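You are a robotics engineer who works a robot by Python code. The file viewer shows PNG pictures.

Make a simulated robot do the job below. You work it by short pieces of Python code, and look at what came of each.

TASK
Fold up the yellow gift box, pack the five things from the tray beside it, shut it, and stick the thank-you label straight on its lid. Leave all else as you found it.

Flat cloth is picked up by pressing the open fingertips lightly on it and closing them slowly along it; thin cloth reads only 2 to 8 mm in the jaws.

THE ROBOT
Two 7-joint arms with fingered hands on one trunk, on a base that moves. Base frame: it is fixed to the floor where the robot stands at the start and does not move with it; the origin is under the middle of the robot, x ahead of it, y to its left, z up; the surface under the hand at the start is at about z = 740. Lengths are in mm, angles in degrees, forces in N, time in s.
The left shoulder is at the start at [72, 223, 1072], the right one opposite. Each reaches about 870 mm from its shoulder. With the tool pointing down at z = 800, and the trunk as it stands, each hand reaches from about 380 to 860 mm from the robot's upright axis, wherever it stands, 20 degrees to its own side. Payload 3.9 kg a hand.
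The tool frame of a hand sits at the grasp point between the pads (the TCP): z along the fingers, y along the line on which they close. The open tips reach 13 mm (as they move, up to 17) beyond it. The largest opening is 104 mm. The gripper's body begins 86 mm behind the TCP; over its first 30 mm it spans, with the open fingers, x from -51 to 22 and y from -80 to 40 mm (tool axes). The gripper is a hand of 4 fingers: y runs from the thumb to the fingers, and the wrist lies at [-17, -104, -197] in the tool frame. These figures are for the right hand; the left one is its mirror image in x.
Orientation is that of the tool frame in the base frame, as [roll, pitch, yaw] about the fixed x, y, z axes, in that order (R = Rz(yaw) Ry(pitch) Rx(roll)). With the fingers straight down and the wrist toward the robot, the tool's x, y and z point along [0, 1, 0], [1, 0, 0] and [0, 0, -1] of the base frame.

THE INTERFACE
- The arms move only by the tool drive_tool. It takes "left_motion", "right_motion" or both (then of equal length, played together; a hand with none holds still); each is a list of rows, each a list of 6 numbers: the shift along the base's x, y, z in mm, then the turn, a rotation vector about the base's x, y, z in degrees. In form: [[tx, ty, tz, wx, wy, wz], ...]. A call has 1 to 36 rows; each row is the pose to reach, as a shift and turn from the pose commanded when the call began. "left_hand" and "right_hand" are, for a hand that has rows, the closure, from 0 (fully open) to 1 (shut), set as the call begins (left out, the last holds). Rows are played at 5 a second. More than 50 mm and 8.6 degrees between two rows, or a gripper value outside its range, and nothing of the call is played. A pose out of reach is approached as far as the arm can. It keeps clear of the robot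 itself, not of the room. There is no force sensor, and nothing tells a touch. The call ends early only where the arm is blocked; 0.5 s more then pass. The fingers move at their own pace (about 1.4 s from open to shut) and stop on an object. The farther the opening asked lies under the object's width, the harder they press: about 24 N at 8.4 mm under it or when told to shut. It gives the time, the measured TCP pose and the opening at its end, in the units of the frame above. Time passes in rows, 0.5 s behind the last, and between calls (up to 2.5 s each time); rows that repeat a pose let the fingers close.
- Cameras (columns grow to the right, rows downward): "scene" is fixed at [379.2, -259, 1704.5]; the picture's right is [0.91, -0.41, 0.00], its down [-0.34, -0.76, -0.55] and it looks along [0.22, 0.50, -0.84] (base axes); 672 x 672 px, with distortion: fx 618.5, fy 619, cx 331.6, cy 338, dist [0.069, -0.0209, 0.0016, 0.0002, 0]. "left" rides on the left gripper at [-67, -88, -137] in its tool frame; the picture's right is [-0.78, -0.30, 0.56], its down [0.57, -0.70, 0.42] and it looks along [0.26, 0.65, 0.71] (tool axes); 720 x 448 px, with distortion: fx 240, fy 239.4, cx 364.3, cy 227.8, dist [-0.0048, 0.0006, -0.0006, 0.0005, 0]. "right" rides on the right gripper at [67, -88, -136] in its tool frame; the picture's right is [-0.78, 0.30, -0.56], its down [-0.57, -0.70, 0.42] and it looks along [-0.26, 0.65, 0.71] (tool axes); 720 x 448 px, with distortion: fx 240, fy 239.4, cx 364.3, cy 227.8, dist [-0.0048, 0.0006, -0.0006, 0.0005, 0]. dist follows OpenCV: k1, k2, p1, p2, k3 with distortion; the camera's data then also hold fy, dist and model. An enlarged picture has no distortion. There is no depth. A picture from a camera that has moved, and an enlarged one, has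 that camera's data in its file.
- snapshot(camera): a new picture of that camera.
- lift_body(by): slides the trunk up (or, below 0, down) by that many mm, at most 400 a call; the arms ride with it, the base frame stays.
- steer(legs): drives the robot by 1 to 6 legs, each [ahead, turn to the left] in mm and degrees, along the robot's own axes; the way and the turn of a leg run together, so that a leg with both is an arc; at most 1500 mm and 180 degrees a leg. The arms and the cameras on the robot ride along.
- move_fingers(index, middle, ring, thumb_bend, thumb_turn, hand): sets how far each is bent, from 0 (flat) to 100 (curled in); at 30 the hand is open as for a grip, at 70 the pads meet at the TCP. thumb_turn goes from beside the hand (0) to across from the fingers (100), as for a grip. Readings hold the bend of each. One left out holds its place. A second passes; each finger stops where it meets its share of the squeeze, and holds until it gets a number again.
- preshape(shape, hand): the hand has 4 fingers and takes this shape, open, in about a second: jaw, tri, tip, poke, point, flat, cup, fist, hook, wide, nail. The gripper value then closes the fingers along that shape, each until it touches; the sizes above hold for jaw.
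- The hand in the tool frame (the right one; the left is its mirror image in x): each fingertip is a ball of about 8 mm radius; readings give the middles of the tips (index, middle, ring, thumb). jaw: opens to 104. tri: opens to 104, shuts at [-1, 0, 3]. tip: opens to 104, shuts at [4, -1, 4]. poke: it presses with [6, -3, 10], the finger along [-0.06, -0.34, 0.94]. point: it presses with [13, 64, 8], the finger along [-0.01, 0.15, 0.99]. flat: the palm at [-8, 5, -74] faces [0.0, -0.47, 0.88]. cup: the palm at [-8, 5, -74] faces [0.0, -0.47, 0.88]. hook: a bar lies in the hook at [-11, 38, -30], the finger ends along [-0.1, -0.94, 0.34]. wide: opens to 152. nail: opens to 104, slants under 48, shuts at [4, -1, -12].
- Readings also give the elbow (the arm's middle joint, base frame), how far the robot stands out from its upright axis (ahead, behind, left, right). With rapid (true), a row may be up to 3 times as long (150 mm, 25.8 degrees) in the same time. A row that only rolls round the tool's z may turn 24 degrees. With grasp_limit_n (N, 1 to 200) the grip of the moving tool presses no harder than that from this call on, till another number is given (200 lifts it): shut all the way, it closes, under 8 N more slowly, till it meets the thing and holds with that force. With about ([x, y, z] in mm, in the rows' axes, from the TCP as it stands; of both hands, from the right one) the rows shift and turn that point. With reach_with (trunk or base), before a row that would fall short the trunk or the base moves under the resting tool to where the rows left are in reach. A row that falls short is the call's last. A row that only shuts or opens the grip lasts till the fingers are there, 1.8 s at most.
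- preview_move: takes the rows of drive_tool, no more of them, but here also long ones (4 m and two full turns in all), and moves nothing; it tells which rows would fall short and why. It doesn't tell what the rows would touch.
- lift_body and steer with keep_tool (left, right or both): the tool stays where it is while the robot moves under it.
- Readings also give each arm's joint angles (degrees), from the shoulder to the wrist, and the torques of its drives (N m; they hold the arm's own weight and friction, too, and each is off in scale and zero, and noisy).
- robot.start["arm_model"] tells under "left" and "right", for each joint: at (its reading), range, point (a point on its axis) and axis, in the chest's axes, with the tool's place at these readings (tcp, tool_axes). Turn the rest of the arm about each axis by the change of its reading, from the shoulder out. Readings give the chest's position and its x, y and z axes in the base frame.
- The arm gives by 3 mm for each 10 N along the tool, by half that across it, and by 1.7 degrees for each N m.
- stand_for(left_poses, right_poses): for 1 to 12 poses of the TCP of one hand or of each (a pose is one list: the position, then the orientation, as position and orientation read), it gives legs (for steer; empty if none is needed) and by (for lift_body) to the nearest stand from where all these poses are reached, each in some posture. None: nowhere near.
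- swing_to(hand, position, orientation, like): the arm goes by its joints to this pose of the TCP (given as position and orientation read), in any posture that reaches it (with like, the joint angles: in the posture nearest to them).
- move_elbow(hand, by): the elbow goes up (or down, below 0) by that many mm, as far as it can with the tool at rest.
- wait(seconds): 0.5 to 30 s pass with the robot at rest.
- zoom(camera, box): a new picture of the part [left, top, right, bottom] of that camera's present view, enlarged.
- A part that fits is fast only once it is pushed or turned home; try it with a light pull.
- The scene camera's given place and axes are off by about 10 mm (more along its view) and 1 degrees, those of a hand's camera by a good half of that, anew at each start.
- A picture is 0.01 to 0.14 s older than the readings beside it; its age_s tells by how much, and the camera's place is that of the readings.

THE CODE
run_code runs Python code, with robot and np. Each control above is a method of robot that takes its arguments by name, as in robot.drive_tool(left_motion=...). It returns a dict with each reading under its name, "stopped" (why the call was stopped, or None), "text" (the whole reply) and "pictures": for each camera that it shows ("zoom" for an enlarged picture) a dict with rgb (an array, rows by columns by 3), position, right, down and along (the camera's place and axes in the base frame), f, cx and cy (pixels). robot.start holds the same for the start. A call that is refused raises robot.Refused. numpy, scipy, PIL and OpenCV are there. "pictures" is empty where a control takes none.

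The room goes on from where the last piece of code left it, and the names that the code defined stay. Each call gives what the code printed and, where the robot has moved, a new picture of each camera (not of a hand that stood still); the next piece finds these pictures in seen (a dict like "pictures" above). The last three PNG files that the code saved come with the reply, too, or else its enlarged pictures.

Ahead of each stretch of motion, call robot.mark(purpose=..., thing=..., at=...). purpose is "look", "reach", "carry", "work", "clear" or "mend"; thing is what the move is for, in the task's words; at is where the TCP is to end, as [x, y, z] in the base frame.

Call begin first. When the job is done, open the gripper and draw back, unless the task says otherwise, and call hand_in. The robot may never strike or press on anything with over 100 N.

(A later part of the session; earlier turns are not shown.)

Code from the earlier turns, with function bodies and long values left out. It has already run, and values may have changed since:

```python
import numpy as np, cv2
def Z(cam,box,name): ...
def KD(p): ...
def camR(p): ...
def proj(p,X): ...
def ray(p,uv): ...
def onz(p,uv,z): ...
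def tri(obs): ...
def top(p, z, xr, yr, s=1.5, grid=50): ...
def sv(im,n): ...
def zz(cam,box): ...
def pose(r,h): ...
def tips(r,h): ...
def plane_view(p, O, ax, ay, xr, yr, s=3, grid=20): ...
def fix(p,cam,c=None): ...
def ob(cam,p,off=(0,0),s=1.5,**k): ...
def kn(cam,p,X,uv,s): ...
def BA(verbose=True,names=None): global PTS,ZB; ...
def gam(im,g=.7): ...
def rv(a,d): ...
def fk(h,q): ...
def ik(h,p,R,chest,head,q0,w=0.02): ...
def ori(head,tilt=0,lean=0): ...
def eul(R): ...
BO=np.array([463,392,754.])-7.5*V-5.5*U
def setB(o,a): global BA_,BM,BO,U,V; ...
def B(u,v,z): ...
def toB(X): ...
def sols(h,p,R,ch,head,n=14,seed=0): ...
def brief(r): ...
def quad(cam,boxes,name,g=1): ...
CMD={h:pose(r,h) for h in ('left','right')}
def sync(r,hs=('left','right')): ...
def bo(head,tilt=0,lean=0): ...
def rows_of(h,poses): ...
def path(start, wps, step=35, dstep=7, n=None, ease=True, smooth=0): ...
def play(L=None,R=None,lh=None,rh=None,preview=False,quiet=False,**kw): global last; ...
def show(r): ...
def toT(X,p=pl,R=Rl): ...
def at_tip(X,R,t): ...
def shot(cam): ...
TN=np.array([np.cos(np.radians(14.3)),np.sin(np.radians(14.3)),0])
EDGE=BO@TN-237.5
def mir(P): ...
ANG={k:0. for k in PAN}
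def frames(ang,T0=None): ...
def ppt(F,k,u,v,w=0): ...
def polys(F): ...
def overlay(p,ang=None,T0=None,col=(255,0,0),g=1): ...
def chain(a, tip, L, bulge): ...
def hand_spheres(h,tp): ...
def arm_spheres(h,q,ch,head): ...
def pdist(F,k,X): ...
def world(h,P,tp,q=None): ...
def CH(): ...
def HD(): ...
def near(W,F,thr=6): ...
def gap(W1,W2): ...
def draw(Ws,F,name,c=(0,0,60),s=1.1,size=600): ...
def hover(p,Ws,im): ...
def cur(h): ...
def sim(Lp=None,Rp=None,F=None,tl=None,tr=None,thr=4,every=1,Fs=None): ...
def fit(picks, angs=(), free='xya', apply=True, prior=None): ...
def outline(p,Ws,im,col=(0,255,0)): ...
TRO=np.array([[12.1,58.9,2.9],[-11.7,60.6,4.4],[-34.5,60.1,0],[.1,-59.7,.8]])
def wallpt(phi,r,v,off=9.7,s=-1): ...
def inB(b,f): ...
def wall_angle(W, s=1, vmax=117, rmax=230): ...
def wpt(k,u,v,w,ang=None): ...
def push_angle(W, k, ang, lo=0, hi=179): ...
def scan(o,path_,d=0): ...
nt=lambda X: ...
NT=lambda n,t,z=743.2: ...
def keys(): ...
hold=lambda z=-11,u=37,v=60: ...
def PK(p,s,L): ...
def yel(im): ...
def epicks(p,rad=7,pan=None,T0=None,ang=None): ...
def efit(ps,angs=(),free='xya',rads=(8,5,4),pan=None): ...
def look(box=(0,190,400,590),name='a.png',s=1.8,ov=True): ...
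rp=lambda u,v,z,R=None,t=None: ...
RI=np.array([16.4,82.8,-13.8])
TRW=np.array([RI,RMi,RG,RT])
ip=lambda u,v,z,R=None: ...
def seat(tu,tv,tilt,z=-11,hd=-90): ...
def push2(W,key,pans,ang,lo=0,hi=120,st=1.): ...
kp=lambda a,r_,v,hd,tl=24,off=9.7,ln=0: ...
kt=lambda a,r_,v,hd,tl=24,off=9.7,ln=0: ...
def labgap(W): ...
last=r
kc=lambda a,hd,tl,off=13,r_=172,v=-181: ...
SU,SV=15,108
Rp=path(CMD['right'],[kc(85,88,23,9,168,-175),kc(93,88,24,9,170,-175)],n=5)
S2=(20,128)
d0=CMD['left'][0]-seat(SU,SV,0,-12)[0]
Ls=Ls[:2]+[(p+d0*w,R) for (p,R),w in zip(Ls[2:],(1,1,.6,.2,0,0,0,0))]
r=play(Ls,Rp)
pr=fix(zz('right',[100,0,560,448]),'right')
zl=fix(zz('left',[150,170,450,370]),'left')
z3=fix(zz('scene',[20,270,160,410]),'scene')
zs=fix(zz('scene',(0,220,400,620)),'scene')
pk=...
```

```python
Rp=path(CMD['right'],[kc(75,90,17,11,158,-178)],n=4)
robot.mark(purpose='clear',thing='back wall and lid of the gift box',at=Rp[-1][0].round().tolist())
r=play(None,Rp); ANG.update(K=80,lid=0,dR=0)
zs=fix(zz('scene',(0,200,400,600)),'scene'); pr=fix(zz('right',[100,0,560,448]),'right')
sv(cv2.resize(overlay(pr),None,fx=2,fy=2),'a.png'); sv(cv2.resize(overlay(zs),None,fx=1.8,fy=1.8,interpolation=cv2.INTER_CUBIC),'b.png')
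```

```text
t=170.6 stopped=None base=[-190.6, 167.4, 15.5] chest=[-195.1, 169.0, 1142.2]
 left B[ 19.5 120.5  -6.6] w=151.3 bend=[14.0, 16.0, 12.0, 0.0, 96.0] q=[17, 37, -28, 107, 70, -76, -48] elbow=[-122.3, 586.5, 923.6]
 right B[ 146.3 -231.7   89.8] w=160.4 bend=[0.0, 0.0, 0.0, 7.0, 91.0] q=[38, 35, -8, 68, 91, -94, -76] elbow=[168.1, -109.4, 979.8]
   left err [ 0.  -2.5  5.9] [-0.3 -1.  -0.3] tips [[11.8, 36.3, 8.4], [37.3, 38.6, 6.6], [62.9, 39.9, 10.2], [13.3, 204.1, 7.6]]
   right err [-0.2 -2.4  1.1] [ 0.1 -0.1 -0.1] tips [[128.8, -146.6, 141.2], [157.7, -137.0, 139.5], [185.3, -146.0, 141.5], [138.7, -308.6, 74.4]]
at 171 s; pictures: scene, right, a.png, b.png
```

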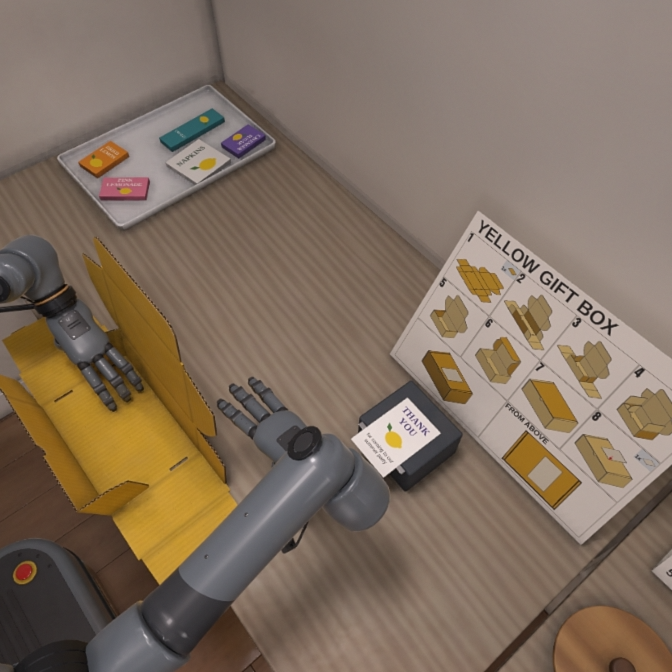

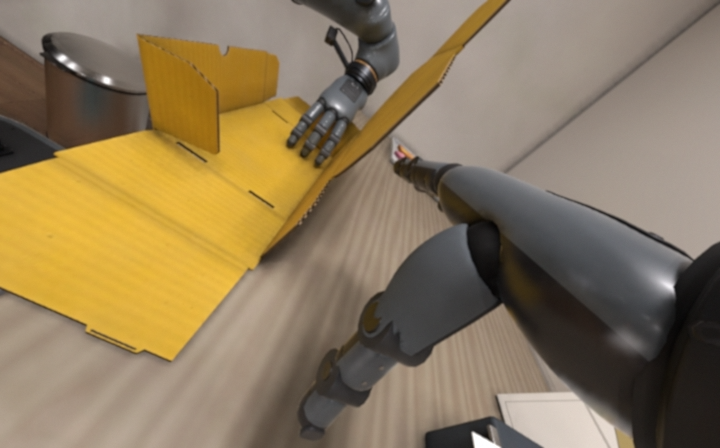

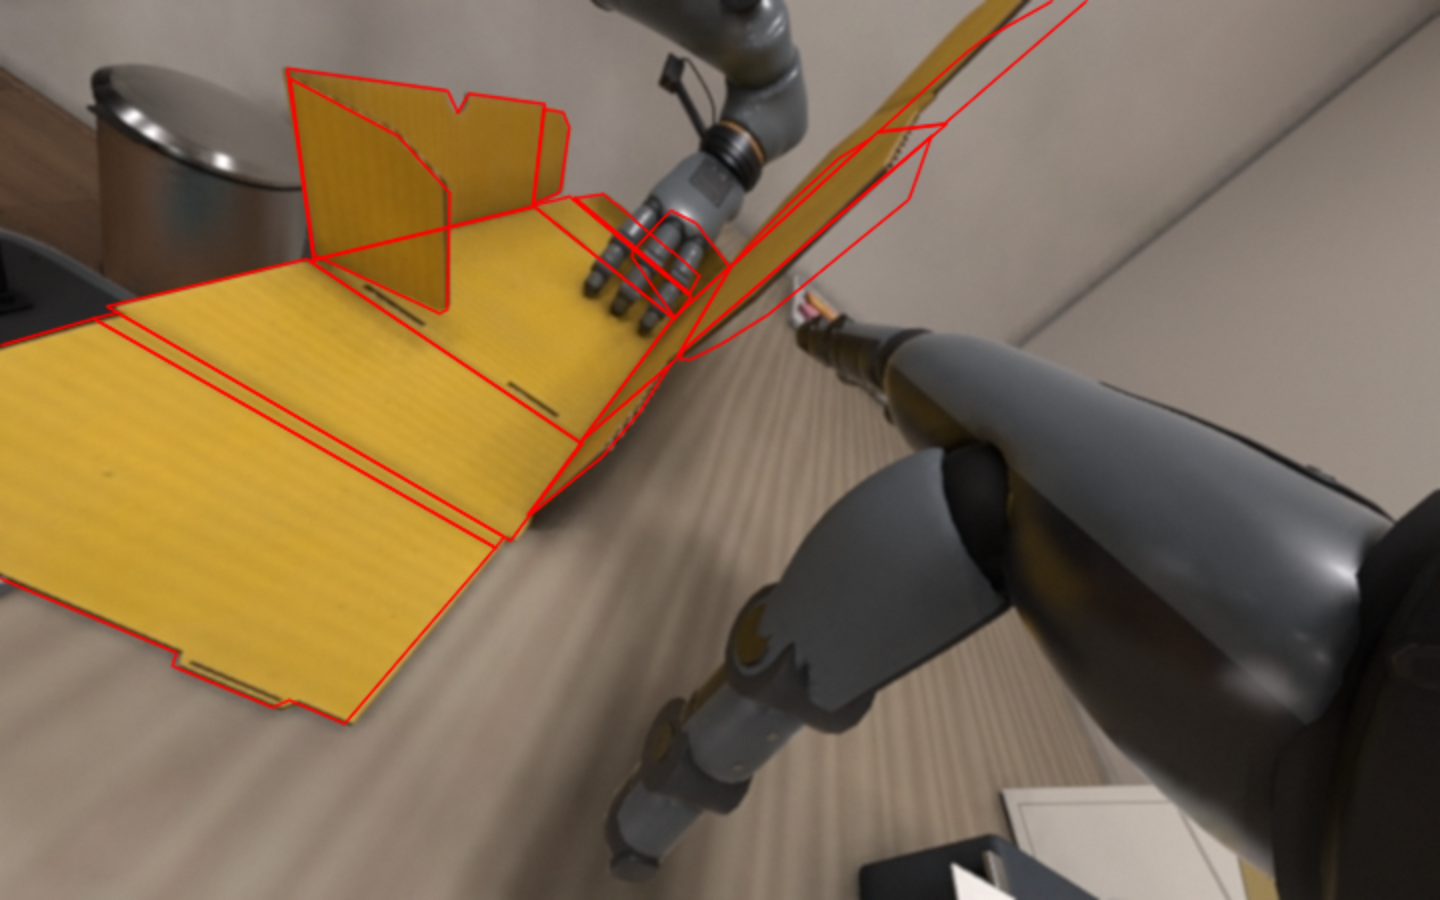

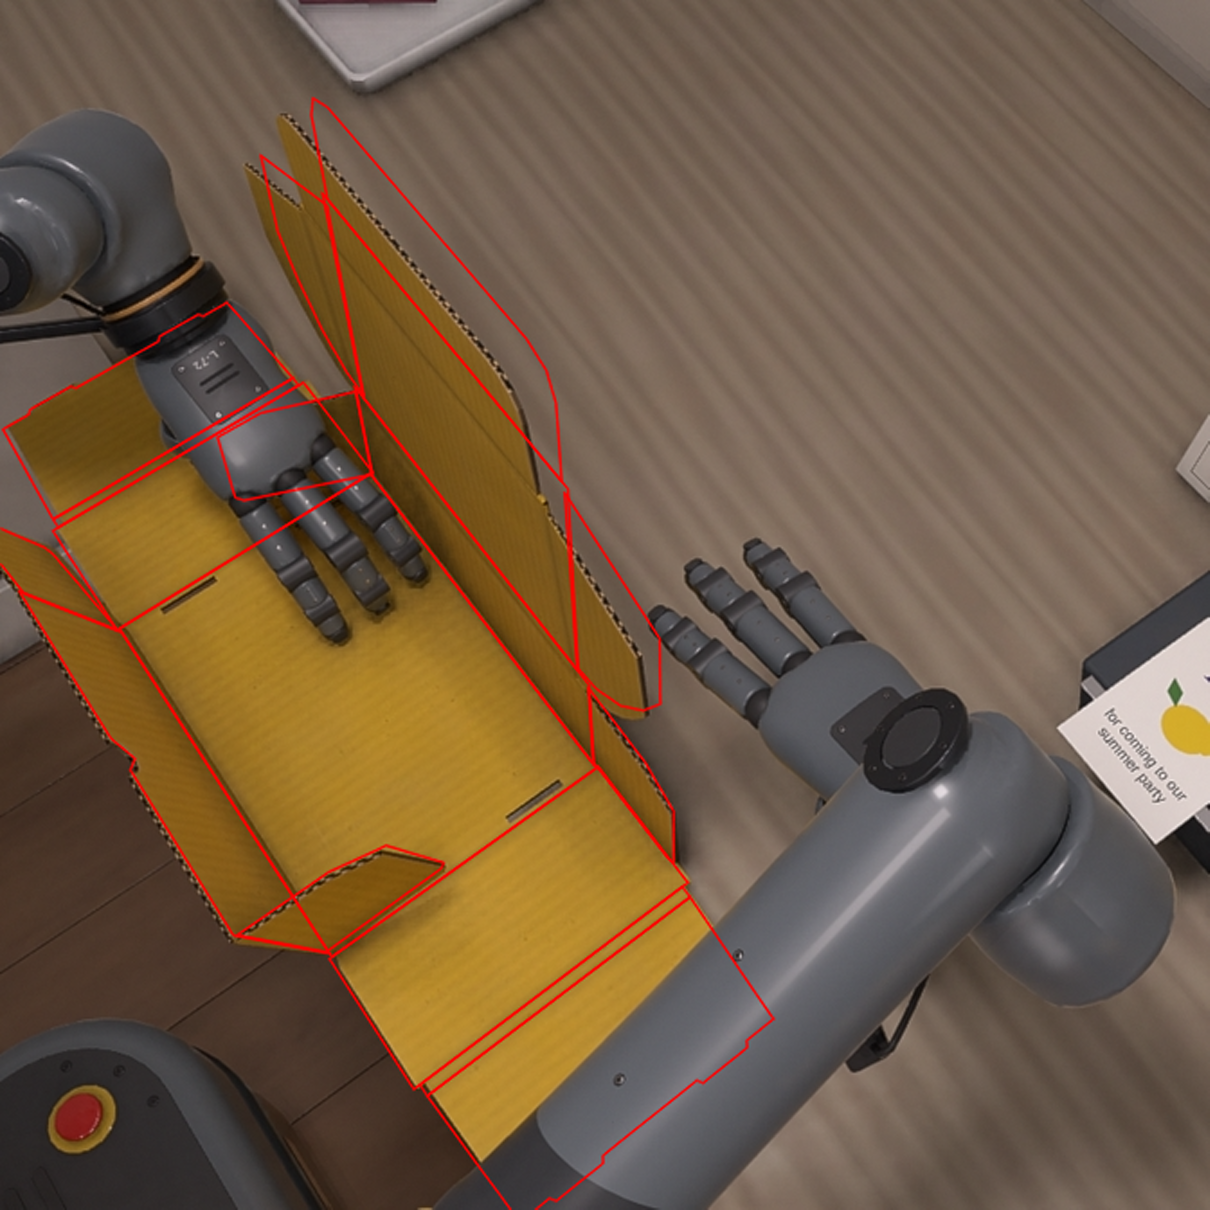

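```python
efit([zs,pr],angs=('K','lid'),rads=(14,9,5,4))
R90=bo(90)
E0=path(CMD['right'],[ip(122,-165,85,bo(90,6)),ip(112,-177,30),ip(104,-177,20)],step=30,smooth=.5)
E1=path(E0[-1],[ip(70,-176,20),ip(29,-166,21),rp(58,-145,21),rp(56,-115,20),rp(55,-90,17),rp(63,-69,16)],step=16,smooth=.6)
WL=cur('left'); q=np.array(last['right_joint angles'])
for P in E0+E1:
    q,e=ik('right',P[0],P[1],CH(),HD(),q); Wr=world('right',P,TRW,q)
    a=push_angle(Wr,'eRB',ANG,lo=-10)
    print(toB(P[0]+P[1]@RI).round(),round(e),a,near(Wr,frames({**ANG,'eRB':a[0]+3 if a else 0}),7),gap(WL,Wr)[0],labgap(Wr))
```

```text
n,t [317.8 217.6] head 1.1 zrp [0. 0. 0.] {'K': 83.3, 'lid': -2.6} med res 1.04 {'F': 43, 'K': 6, 'lid': 23, 'eLF': 12, 'eRF': 10, 'eLB': 2, 'eRB': 15, 'dL': 24, 'dR': 7, 'sL': 1, 'iL': 17, 'sR': 14, 'iR': 15, 'tuck': 5, 'pL': 1}
[ 127. -156.  118.] 0 None {} 212.7 104
[ 125. -161.  100.] 0 None {} 209.6 106
[ 120. -167.   76.] 0 None {} 207.5 104
[ 115. -173.   49.] 0 None {} 207.3 94
[ 110. -177.   28.] 0 None {} 207.0 91
[ 104. -177.   20.] 0 (np.float64(-8.5), 'idxM') {'eRB/idxP': 2.6, 'eRB/idxM': 2.2, 'eRB/idxT': 4.0} 205.8 94
[  98. -177.   20.] 0 (np.float64(-4.0), 'idxM') {'eRB/idxP': 2.3, 'eRB/idxM': 2.1, 'eRB/idxT': 3.3} 204.5 100
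[  86. -176.   20.] 0 (np.float64(6.5), 'idxM') {'eRB/idxP': 4.3, 'eRB/idxM': 3.3, 'eRB/idxT': 3.3} 202.6 111
[  71. -176.   20.] 0 (np.float64(18.5), 'idxM') {'eRB/idxP': 5.9, 'eRB/idxM': 2.1, 'eRB/idxT': 2.1} 199.8 125
[  57. -173.   20.] 0 (np.float64(32.0), 'idxT') {'eRB/idxM': 3.1, 'eRB/idxT': 2.1} 195.2 140
[  42. -169.   21.] 0 (np.float64(44.0), 'idxT') {'eRB/idxM': 3.8, 'eRB/idxT': 1.8} 190.8 155
[  28. -164.   21.] 0 (np.float64(54.5), 'idxT') {'eRB/idxM': 4.6, 'eRB/idxT': 1.9} 184.6 169
[  16. -156.   20.] 0 (np.float64(65.0), 'idxT') {'eRB/idxM': 5.7, 'eRB/idxT': 2.1} 175.4 181
[   6. -146.   19.] 0 (np.float64(74.0), 'idxT') {'eRB/idxM': 6.5, 'eRB/idxT': 2.2, 'eRB/midM': 4.6, 'eRB/midT': 4.6} 165.0 192
[   3. -132.   18.] 0 (np.float64(86.0), 'midM') {'eRF/idxT': 6.5, 'eRB/idxT': 3.9, 'eRB/midM': 1.7, 'eRB/midT': 1.7, 'eRB/ringM': 6.9, 'eRB/ringT': 2.9} 151.2 196
[   3. -117.   18.] 0 (np.float64(116.0), 'ringT') {'eRF/idxM': 5.2, 'eRF/idxT': 5.2, 'eRB/ringM': 5.2, 'eRB/ringT': 0.8} 136.4 198
[   2. -102.   16.] 0 (np.float64(141.5), 'ringT') {'eRB/ringM': 4.9, 'eRB/ringT': 1.4} 121.5 200
[  3. -88.  15.] 0 (np.float64(156.5), 'ringT') {'base/midT': 6.0, 'eRB/ringM': 4.2, 'eRB/ringT': 1.7} 106.9 201
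[  7. -76.  14.] 0 (np.float64(165.5), 'ringT') {'base/idxT': 6.5, 'base/midT': 5.4, 'eRB/ringM': 3.2, 'eRB/ringT': 1.3} 95.6 200
[ 10. -71.  14.] 0 (np.float64(170.0), 'ringT') {'base/idxT': 6.2, 'base/midT': 5.1, 'eRB/ringM': 3.5, 'eRB/ringT': 2.1} 89.9 199
at 171 s; pictures: none, as the robot has not moved
```

```python
robot.mark(purpose='reach',thing='right-back ear of the gift box',at=E0[-1][0].round().tolist())
r=robot.move_fingers(index=30,middle=30,ring=30,thumb_bend=64,thumb_turn=100,hand='right'); last=r
print(r['right_bend'],r['right_fingertips'])
TJ=np.array(r['right_fingertips'])
```

```text
[20.0, 23.0, 27.0, 35.0, 100.0] [[13.2, 72.2, -3.8], [-11.0, 69.5, 4.0], [-35.5, 64.1, 0.4], [-3.4, -33.0, 5.7]]
at 172 s; pictures: scene, right
```

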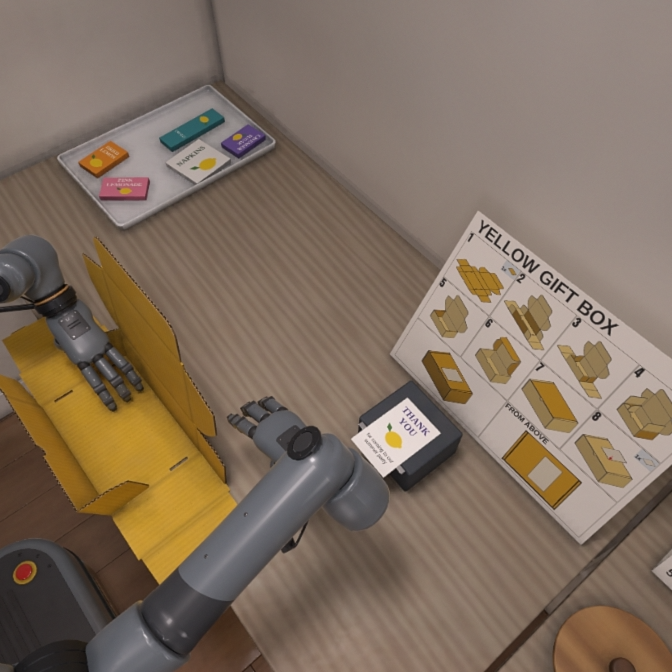

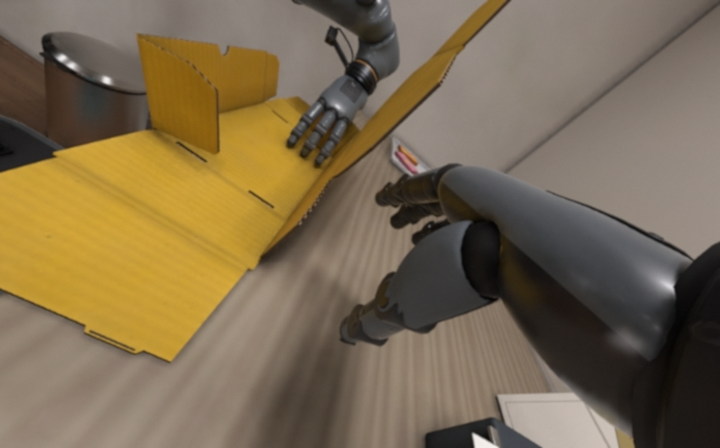

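```python
E0=path(CMD['right'],[at_tip(B(124,-168,85),bo(90,6),TRO[0]),at_tip(B(114,-177,26),R90,TRO[0])],step=26,smooth=.5)
print(len(E0))
r=play(None,E0); print(r['right_fingertips']); TJ=np.array(r['right_fingertips'])
```

```text
6
t=173.5 stopped=None base=[-190.6, 167.4, 15.5] chest=[-194.9, 169.1, 1142.2]
 left B[ 19.1 121.   -7. ] w=151.1 bend=[14.0, 16.0, 12.0, 0.0, 96.0] q=[17, 37, -28, 107, 70, -76, -48] elbow=[-119.0, 583.0, 921.1]
 right B[ 127.4 -237.1   29.2] w=61.5 bend=[30.0, 30.0, 30.0, 47.0, 100.0] q=[33, 36, -17, 77, 78, -89, -72] elbow=[150.7, -116.5, 962.6]
   left err [ 0.2 -2.1  5.5] [-0.2 -0.9 -0.2] tips [[11.4, 36.8, 7.9], [37.5, 38.5, 7.5], [62.5, 40.4, 9.6], [12.9, 204.5, 7.4]]
   right err [ 1.3 -1.2  0.3] [-0.3 -0.1  0.3] tips [[115.3, -177.6, 25.8], [138.6, -177.2, 24.6], [161.9, -176.4, 28.6], [127.5, -254.2, 25.8]]
[[11.9, 59.6, 3.1], [-11.4, 59.9, 4.3], [-34.8, 60.6, 0.3], [0.0, -17.1, 3.5]]
at 173 s; pictures: scene, right
```

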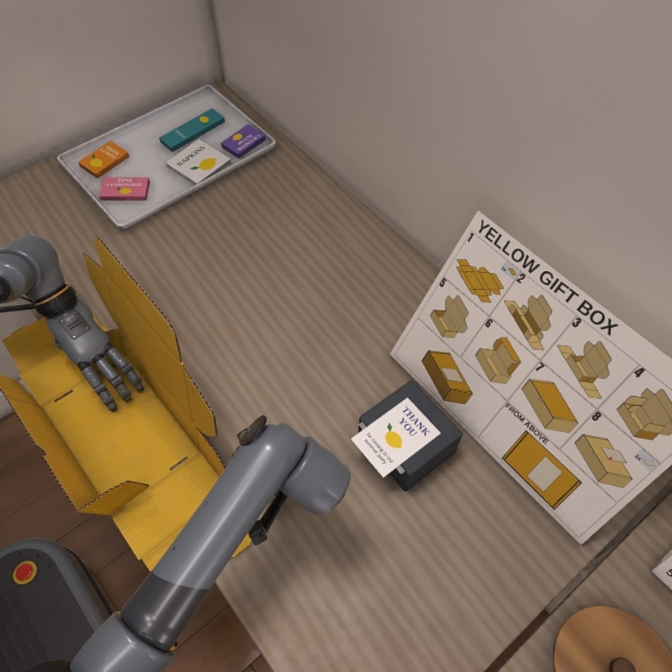

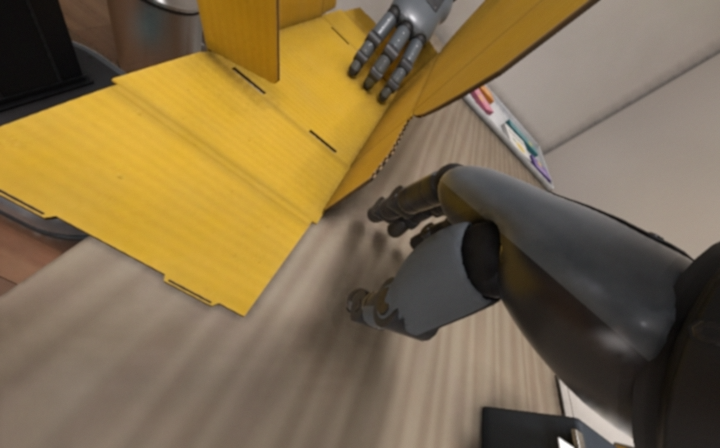

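```python
JI,JM,JR,JT=TJ
ip=lambda u,v,z,R=None: at_tip(B(u,v,z),R90 if R is None else R,JI)
rp=lambda u,v,z,R=None: at_tip(B(u,v,z),R90 if R is None else R,JR)
E1=path(CMD['right'],[ip(70,-176,20),ip(30,-166,21),rp(54,-145,23),rp(52,-115,22),rp(52,-90,19),rp(61,-69,18)],step=17,smooth=.6)
WL=cur('left'); q=np.array(last['right_joint angles'])
for P in E1:
    q,e=ik('right',P[0],P[1],CH(),HD(),q); Wr=world('right',P,TJ,q)
    a=push_angle(Wr,'eRB',ANG,lo=-10)
    print(toB(P[0]+P[1]@JI).round(),round(e),a,near(Wr,frames({**ANG,'eRB':a[0]+3 if a else 0}),8),gap(WL,Wr)[0])
```

```text
[ 107. -176.   25.] 0 (np.float64(-8.5), 'idxP') {'eRB/idxP': 2.7, 'eRB/idxM': 2.7, 'eRB/idxT': 6.0} 206.4
[  94. -176.   23.] 0 (np.float64(2.0), 'idxP') {'eRB/idxP': 2.6, 'eRB/idxM': 2.6, 'eRB/idxT': 4.8} 203.8
[  77. -176.   21.] 0 (np.float64(15.5), 'idxP') {'eRB/idxP': 3.7, 'eRB/idxM': 3.6, 'eRB/idxT': 3.6} 200.5
[  60. -174.   20.] 0 (np.float64(29.0), 'idxM') {'eRB/idxP': 5.1, 'eRB/idxM': 2.8, 'eRB/idxT': 2.6} 194.7
[  44. -169.   21.] 0 (np.float64(44.0), 'idxT') {'eRB/idxM': 5.0, 'eRB/idxT': 3.2} 187.7
[  28. -163.   21.] 0 (np.float64(56.0), 'idxT') {'eRB/idxM': 5.8, 'eRB/idxT': 3.0} 180.1
[  15. -153.   20.] 0 (np.float64(68.0), 'idxT') {'eRB/idxM': 6.8, 'eRB/idxT': 2.8, 'eRB/midP': 7.7, 'eRB/midM': 4.8, 'eRB/midT': 4.8} 169.1
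[   7. -139.   20.] 0 (np.float64(81.5), 'midM') {'eRB/idxT': 5.4, 'eRB/midP': 6.2, 'eRB/midM': 2.3, 'eRB/midT': 2.3} 155.6
[   6. -122.   19.] 0 (np.float64(101.0), 'ringM') {'eRF/idxM': 6.7, 'eRF/idxT': 6.6, 'eRB/midM': 3.6, 'eRB/midT': 3.6, 'eRB/ringM': 1.4, 'eRB/ringT': 1.4} 138.9
[   5. -106.   18.] 0 (np.float64(129.5), 'ringT') {'eRB/ringM': 1.2, 'eRB/ringT': 0.8} 121.9
[  7. -89.  16.] 0 (np.float64(150.5), 'ringT') {'base/midT': 7.3, 'eRB/ringM': 2.4, 'eRB/ringT': 1.8} 105.2
[ 12. -76.  15.] 0 (np.float64(162.5), 'ringT') {'base/idxT': 7.8, 'base/midT': 6.6, 'eRB/ringP': 6.8, 'eRB/ringM': 2.4, 'eRB/ringT': 1.8, 'sR/thT': 7.3} 92.3
[ 14. -70.  15.] 0 (np.float64(167.0), 'ringT') {'base/idxT': 7.5, 'base/midT': 6.3, 'eRB/ringP': 6.1, 'eRB/ringM': 2.2, 'eRB/ringT': 1.6, 'sR/thT': 7.0} 86.0
at 173 s; pictures: none, as the robot has not moved
```

```python
robot.mark(purpose='work',thing='right-back ear of the gift box',at=E1[-1][0].round().tolist())
r=play(None,E1); ANG['eRB']=163
zs=look((0,250,340,590)); zl=fix(zz('left',[150,0,400,170]),'left'); sv(np.hstack([gam(zl['rgb']),overlay(zl,g=.7)]),'b.png')
```

```text
t=176.6 stopped=None base=[-190.6, 167.4, 15.5] chest=[-195.0, 169.2, 1142.2]
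 left B[ 19.1 121.7  -6.4] w=151.1 bend=[14.0, 16.0, 12.0, 0.0, 96.0] q=[16, 37, -28, 107, 70, -75, -48] elbow=[-121.2, 586.1, 922.2]
 right B[  25.9 -129.8   17.9] w=61.1 bend=[31.0, 30.0, 30.0, 48.0, 100.0] q=[17, 34, -23, 107, 70, -84, -53] elbow=[81.8, -136.2, 915.2]
   left err [ 0.2 -1.4  6.1] [-0.5 -0.8  0.1] tips [[11.8, 37.5, 8.9], [38.0, 39.4, 8.5], [62.9, 41.4, 10.6], [12.5, 205.3, 7.5]]
   right err [-0.3 -0.2 -0.4] [-0.3 -0.1  0.4] tips [[13.7, -70.3, 14.5], [37.0, -69.9, 13.3], [60.5, -70.5, 16.5], [26.0, -146.9, 14.5]]
at 177 s; pictures: scene, right, a.png, b.png
```

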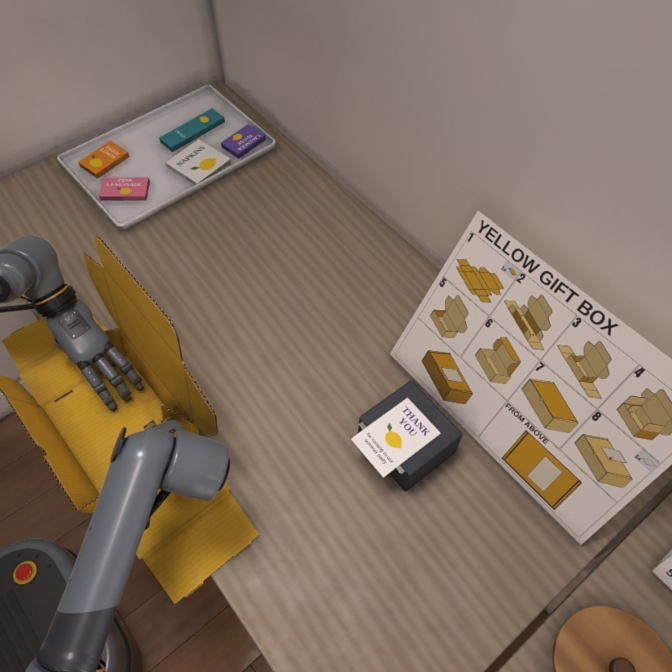

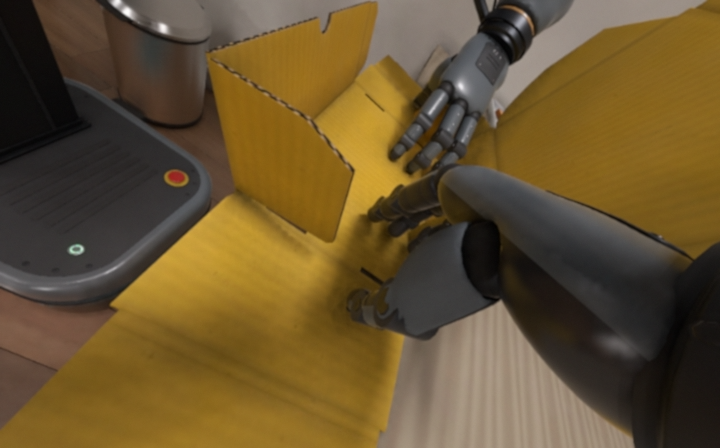

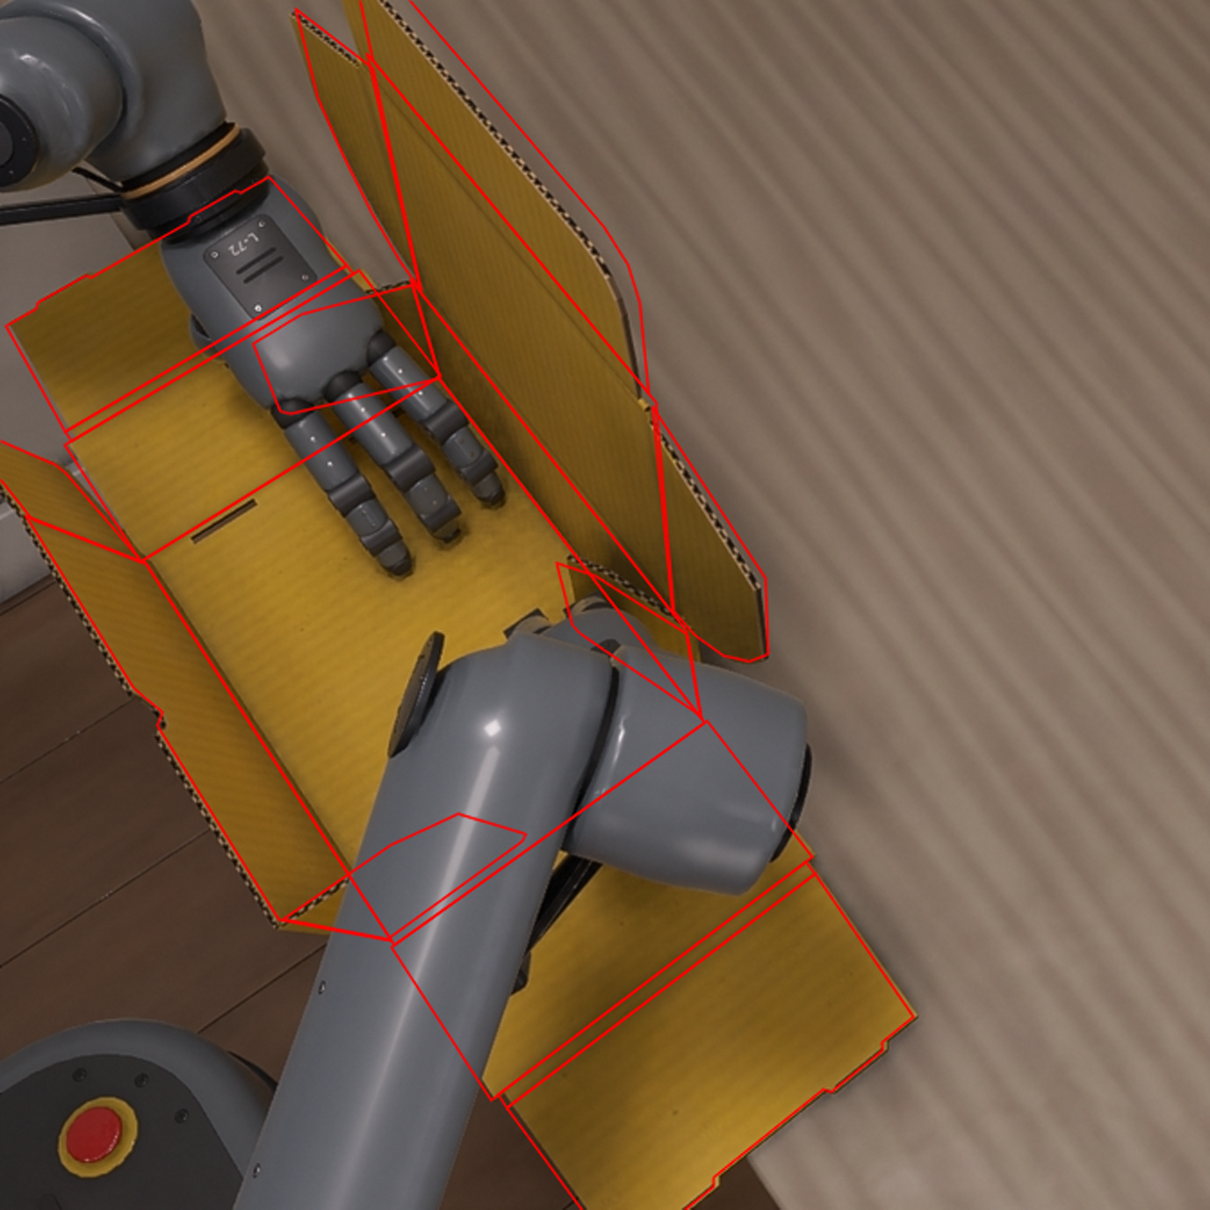

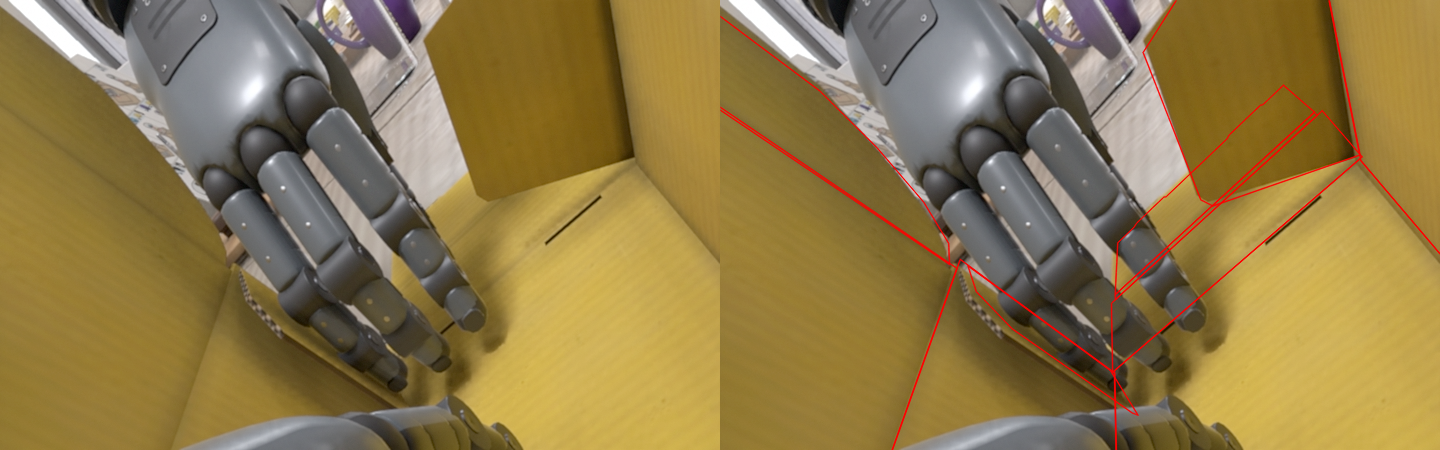

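```python
ANG.update(eRB=84,K=82.5,lid=-0.5)
def wg(th,r_,u,hd,tl,off=10,sg=-1,tp=None):
    a=np.radians(th); X=B(u,sg*(120+r_*np.cos(a)+off*np.sin(a)),r_*np.sin(a)-off*np.cos(a))
    return at_tip(X,bo(-sg*hd,tl),JM if tp is None else tp)
mp=lambda u,v,z,hd,tl: at_tip(B(u,v,z),bo(hd,tl),JM)
W0=path(CMD['right'],[rp(52,-90,19),rp(52,-120,22),rp(50,-155,34),mp(0,-240,75,86,22),mp(-52,-305,45,80,44),mp(-56,-312,-5,78,54),mp(-56,-296,-26,78,55),wg(0,149,-55,78,55,36)],step=36,dstep=8,smooth=.35)
W1=path(W0[-1],[wg(4,149,-55,78,55,26),wg(20,149,-54,79,55,17),wg(40,148,-50,82,55,11),wg(58,147,-28,86,56),wg(75,146,-6,89,58),wg(89,146,0,90,60)],step=20,smooth=.5)
print(len(W0),len(W1))
q=np.array(last['right_joint angles'])
for i,P in enumerate(W0+W1):
    q,e=ik('right',P[0],P[1],CH(),HD(),q); Wr=world('right',P,TJ,q)
    a=push2(Wr,'sR',['sR','pR','iR'],ANG,lo=-1,hi=100) if i>=len(W0)-2 else None
    print(i,'e%.0f'%e,q.round(),toB(P[0]+P[1]@JM).round(),a,near(Wr,frames({**ANG,'sR':a[0]+1 if a else 0}),9))
play(None,W0,preview=True)
```

```text
13 15
0 e0 [ 15.  36. -21. 108.  71. -84. -54.] [ 32. -83.  15.] None {'base/idxT': 8.2, 'base/midT': 7.0, 'eRB/ringP': 5.3, 'sR/thT': 7.7, 'table/midT': 9.0}
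1 e0 [ 14.  38. -18. 108.  73. -85. -57.] [  29. -111.   17.] None {'eRB/idxP': -3.7, 'eRB/idxM': -4.2, 'eRB/idxT': -0.6, 'eRB/midP': -7.2, 'eRB/midM': 2.8, 'eRB/midT': 4.2, 'eRB/ringP': -9.2, 'eRB/ringM': -6.2, 'eRB/ringT': 0.8}
2 e0 [ 12.  41. -14. 108.  77. -87. -59.] [  27. -145.   26.] None {'eRB/midM': 7.2, 'eRB/midT': 7.2}
3 e0 [  8.  42.  -7. 107.  84. -89. -64.] [  20. -175.   41.] None {}
4 e0 [  4.  42.   1. 105.  92. -91. -70.] [  11. -205.   57.] None {}
5 e0 [  2.  41.   9. 100. 100. -94. -75.] [   1. -235.   72.] None {}
6 e0 [ -2.  39.  13.  95. 105. -96. -81.] [ -15. -259.   66.] None {}
7 e0 [ -4.  37.  17.  88. 110. -99. -88.] [ -33. -281.   56.] None {}
8 e0 [  -4.   35.   20.   79.  115. -104.  -94.] [ -50. -303.   43.] None {}
9 e0 [   0.   33.   20.   65.  115. -108. -102.] [ -54. -309.   15.] None {}
10 e0 [   6.   32.   19.   51.  113. -111. -110.] [ -56. -304.  -15.] None {}
11 e0 [   6.   29.   18.   50.  112. -110. -112.] [ -55. -282.  -31.] None {'iR/midM': 7.6, 'iR/midT': 7.7}
12 e0 [   5.   28.   17.   52.  112. -108. -112.] [ -55. -269.  -36.] None {'iR/midM': 6.5}
13 e0 [   4.   28.   18.   55.  112. -108. -110.] [ -55. -270.  -28.] (0.0, 'iR', 'midM', [-60.0, -292.0]) {'iR/midP': 8.3, 'iR/midM': 2.5, 'iR/midT': 6.7, 'iR/ringM': 7.1, 'iR/ringT': 7.9}
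14 e0 [   1.   28.   18.   61.  114. -107. -106.] [ -55. -270.  -12.] (5.0, 'iR', 'midM', [-60.0, -292.0]) {'iR/midM': 1.7, 'iR/midT': 4.9, 'iR/ringM': 6.5, 'iR/ringT': 6.8}
15 e0 [  -1.   28.   19.   67.  116. -106. -102.] [ -55. -268.    8.] (12.0, 'iR', 'midM', [-59.0, -292.0]) {'iR/midM': 2.7, 'iR/midT': 4.6, 'iR/ringM': 7.6, 'iR/ringT': 7.6}
16 e0 [  -3.   28.   20.   73.  117. -105.  -99.] [ -54. -266.   28.] (18.0, 'iR', 'midM', [-58.0, -289.0]) {'iR/midM': 1.2, 'iR/midT': 1.9, 'iR/ringM': 5.8, 'iR/ringT': 5.8}
17 e0 [  -4.   28.   20.   77.  119. -105.  -95.] [ -53. -260.   47.] (25.0, 'iR', 'midM', [-56.0, -289.0]) {'iR/idxT': 8.1, 'iR/midM': 2.0, 'iR/midT': 2.1, 'iR/ringM': 6.8, 'iR/ringT': 6.8}
18 e0 [  -5.   28.   20.   82.  120. -104.  -92.] [ -52. -251.   65.] (32.0, 'iR', 'midM', [-54.0, -283.0]) {'iR/idxT': 5.7, 'iR/midM': 2.0, 'iR/midT': 2.0, 'iR/ringM': 7.4, 'iR/ringT': 7.4}
19 e0 [  -5.   28.   20.   86.  121. -103.  -89.] [ -50. -242.   82.] (39.0, 'iR', 'midM', [-52.0, -285.0]) {'iR/idxT': 3.9, 'iR/midM': 2.3, 'iR/midT': 2.3, 'iR/ringM': 8.2, 'iR/ringT': 7.4}
20 e0 [  -4.   28.   19.   88.  121. -102.  -87.] [ -43. -230.   96.] (45.0, 'iR', 'midM', [-45.0, -284.0]) {'iR/idxM': 8.7, 'iR/idxT': 1.2, 'iR/midM': 1.3, 'iR/midT': 1.3, 'iR/ringM': 7.4, 'iR/ringT': 4.7}
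21 e0 [  -3.   28.   18.   89.  121. -102.  -85.] [ -35. -217.  109.] (52.0, 'iR', 'idxT', [-58.0, -265.0]) {'iR/idxT': 1.5, 'iR/midM': 3.5, 'iR/midT': 2.5, 'iR/ringT': 4.8}
22 e0 [  -1.   28.   17.   89.  121. -101.  -83.] [ -27. -204.  120.] (59.0, 'iR', 'idxT', [-50.0, -266.0]) {'iR/idxT': 2.2, 'iR/midM': 6.0, 'iR/midT': 2.7, 'iR/ringT': 5.2}
23 e0 [   1.   27.   15.   89.  121. -100.  -82.] [ -18. -188.  128.] (65.0, 'iR', 'idxT', [-41.0, -265.0]) {'iR/idxT': 0.4, 'iR/midM': 5.9, 'iR/midT': 0.5, 'iR/ringT': 3.1}
24 e0 [   3.   26.   14.   89.  121. -100.  -81.] [  -9. -173.  136.] (72.0, 'iR', 'midT', [-9.0, -265.0]) {'iR/idxT': 1.3, 'iR/midM': 8.5, 'iR/midT': 0.8, 'iR/ringT': 3.4}
25 e0 [  4.  25.  12.  90. 121. -99. -80.] [  -4. -155.  141.] (79.0, 'iR', 'midT', [-4.0, -265.0]) {'iR/idxT': 1.0, 'iR/midT': 0.2, 'iR/ringT': 3.0}
26 e0 [  4.  24.  11.  90. 120. -98. -80.] [  -1. -140.  144.] (85.0, 'iR', 'midT', [-1.0, -265.0]) {'iR/idxT': 1.3, 'iR/midT': 0.2, 'iR/ringT': 3.2}
27 e0 [  5.  23.  11.  91. 120. -97. -80.] [  -0. -133.  146.] (88.0, 'iR', 'midT', [-0.0, -266.0]) {'iR/idxT': 1.5, 'iR/midT': 0.3, 'iR/ringT': 3.4}
every row is in reach
right fingertips at the last pose, as now bent (base frame): [[250.0, 12.0, 707.0], [273.0, 15.0, 707.0], [296.0, 11.0, 704.0], [265.0, -31.0, 645.0]]
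at 177 s; pictures: scene
```

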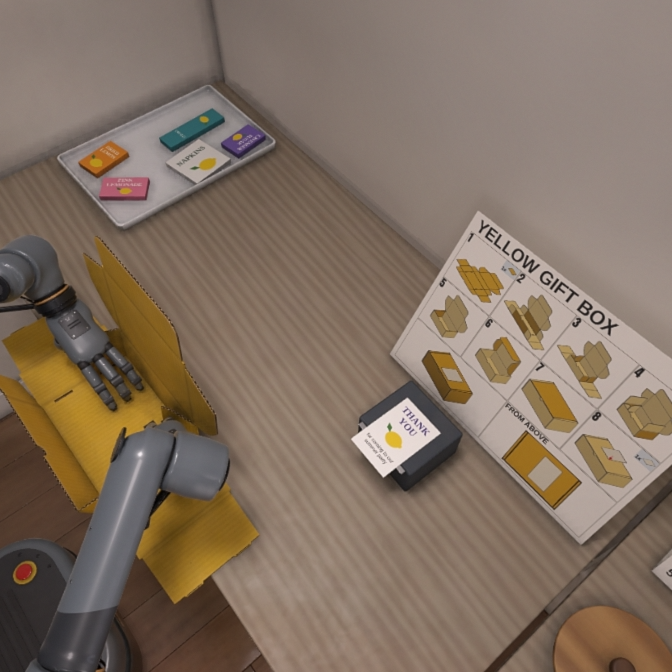

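```python
W0=path(CMD['right'],[rp(52,-90,19),rp(52,-120,22),rp(50,-155,34),mp(0,-240,75,86,22),mp(-58,-305,45,80,43),mp(-64,-312,-5,78,52),mp(-64,-296,-27,78,53),wg(0,149,-64,78,53,37)],step=36,dstep=8,smooth=.35)
W1=path(W0[-1],[wg(4,149,-64,78,54,26),wg(20,149,-63,79,55,17),wg(40,148,-56,82,55,11),wg(58,147,-28,86,56),wg(75,146,-6,89,58),wg(88,146,0,90,60)],step=20,smooth=.5)
robot.mark(purpose='reach',thing='right side wall of the gift box',at=W0[-1][0].round().tolist())
r=play(None,W0)
if r['stopped'] is None and np.linalg.norm(pose(r,'right')[0]-CMD['right'][0])<5:
    pr0=shot('right'); sv(cv2.resize(overlay(pr0),None,fx=1.5,fy=1.5),'b.png')
    robot.mark(purpose='work',thing='right side wall of the gift box',at=W1[-1][0].round().tolist())
    r=play(None,W1); ANG.update(sR=88,eRF=88,eRB=88)
    zs=look((0,250,340,590)); pl=shot('left'); sv(cv2.resize(overlay(pl,g=.7),None,fx=1.8,fy=1.8),'c.png')
```

```text
t=179.9 stopped=None base=[-190.6, 167.4, 15.5] chest=[-195.0, 169.2, 1142.2]
 left B[ 19.3 121.6  -6.4] w=151.1 bend=[14.0, 16.0, 12.0, 0.0, 96.0] q=[17, 37, -28, 107, 70, -75, -48] elbow=[-121.2, 586.1, 922.2]
 right B[ -82.7 -306.4  -84.5] w=61.3 bend=[31.0, 30.0, 28.0, 65.0, 100.0] q=[2, 29, 16, 57, 113, -106, -111] elbow=[9.8, -159.6, 895.1]
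   left err [ 0.5 -1.4  6.1] [-0.5 -0.7 -0.1] tips [[11.8, 37.5, 9.0], [38.0, 39.2, 8.5], [63.0, 41.2, 10.5], [13.1, 205.2, 7.5]]
   right err [ 0.6 -1.1 -2.2] [-0.1 -0.2  0.2] tips [[-86.6, -266.3, -38.9], [-63.6, -269.9, -39.3], [-41.6, -277.3, -33.6], [-84.2, -313.7, -100.2]]
t=183.4 stopped=None base=[-190.6, 167.4, 15.5] chest=[-194.9, 168.8, 1143.1]
 left B[ 19.4 121.5  -6.3] w=151.0 bend=[14.0, 16.0, 12.0, 0.0, 96.0] q=[16, 36, -28, 106, 70, -76, -48] elbow=[-122.8, 582.6, 919.2]
 right B[ -12.  -168.5   96.4] w=60.7 bend=[30.0, 31.0, 28.0, 65.0, 100.0] q=[4, 24, 10, 90, 121, -96, -81] elbow=[16.9, -130.3, 882.6]
   left err [ 0.6 -1.6  6.2] [-0.6 -0.8 -0.1] tips [[11.9, 37.4, 9.2], [37.2, 39.1, 7.9], [63.0, 41.1, 10.8], [13.2, 205.1, 7.5]]
   right err [-0.6  0.3  0.6] [-0.  -0.2 -0. ] tips [[-23.8, -136.2, 145.3], [-1.6, -137.2, 145.3], [23.5, -137.6, 150.5], [-12.0, -174.0, 79.8]]
at 183 s; pictures: scene, right, b.png, a.png, c.png
```

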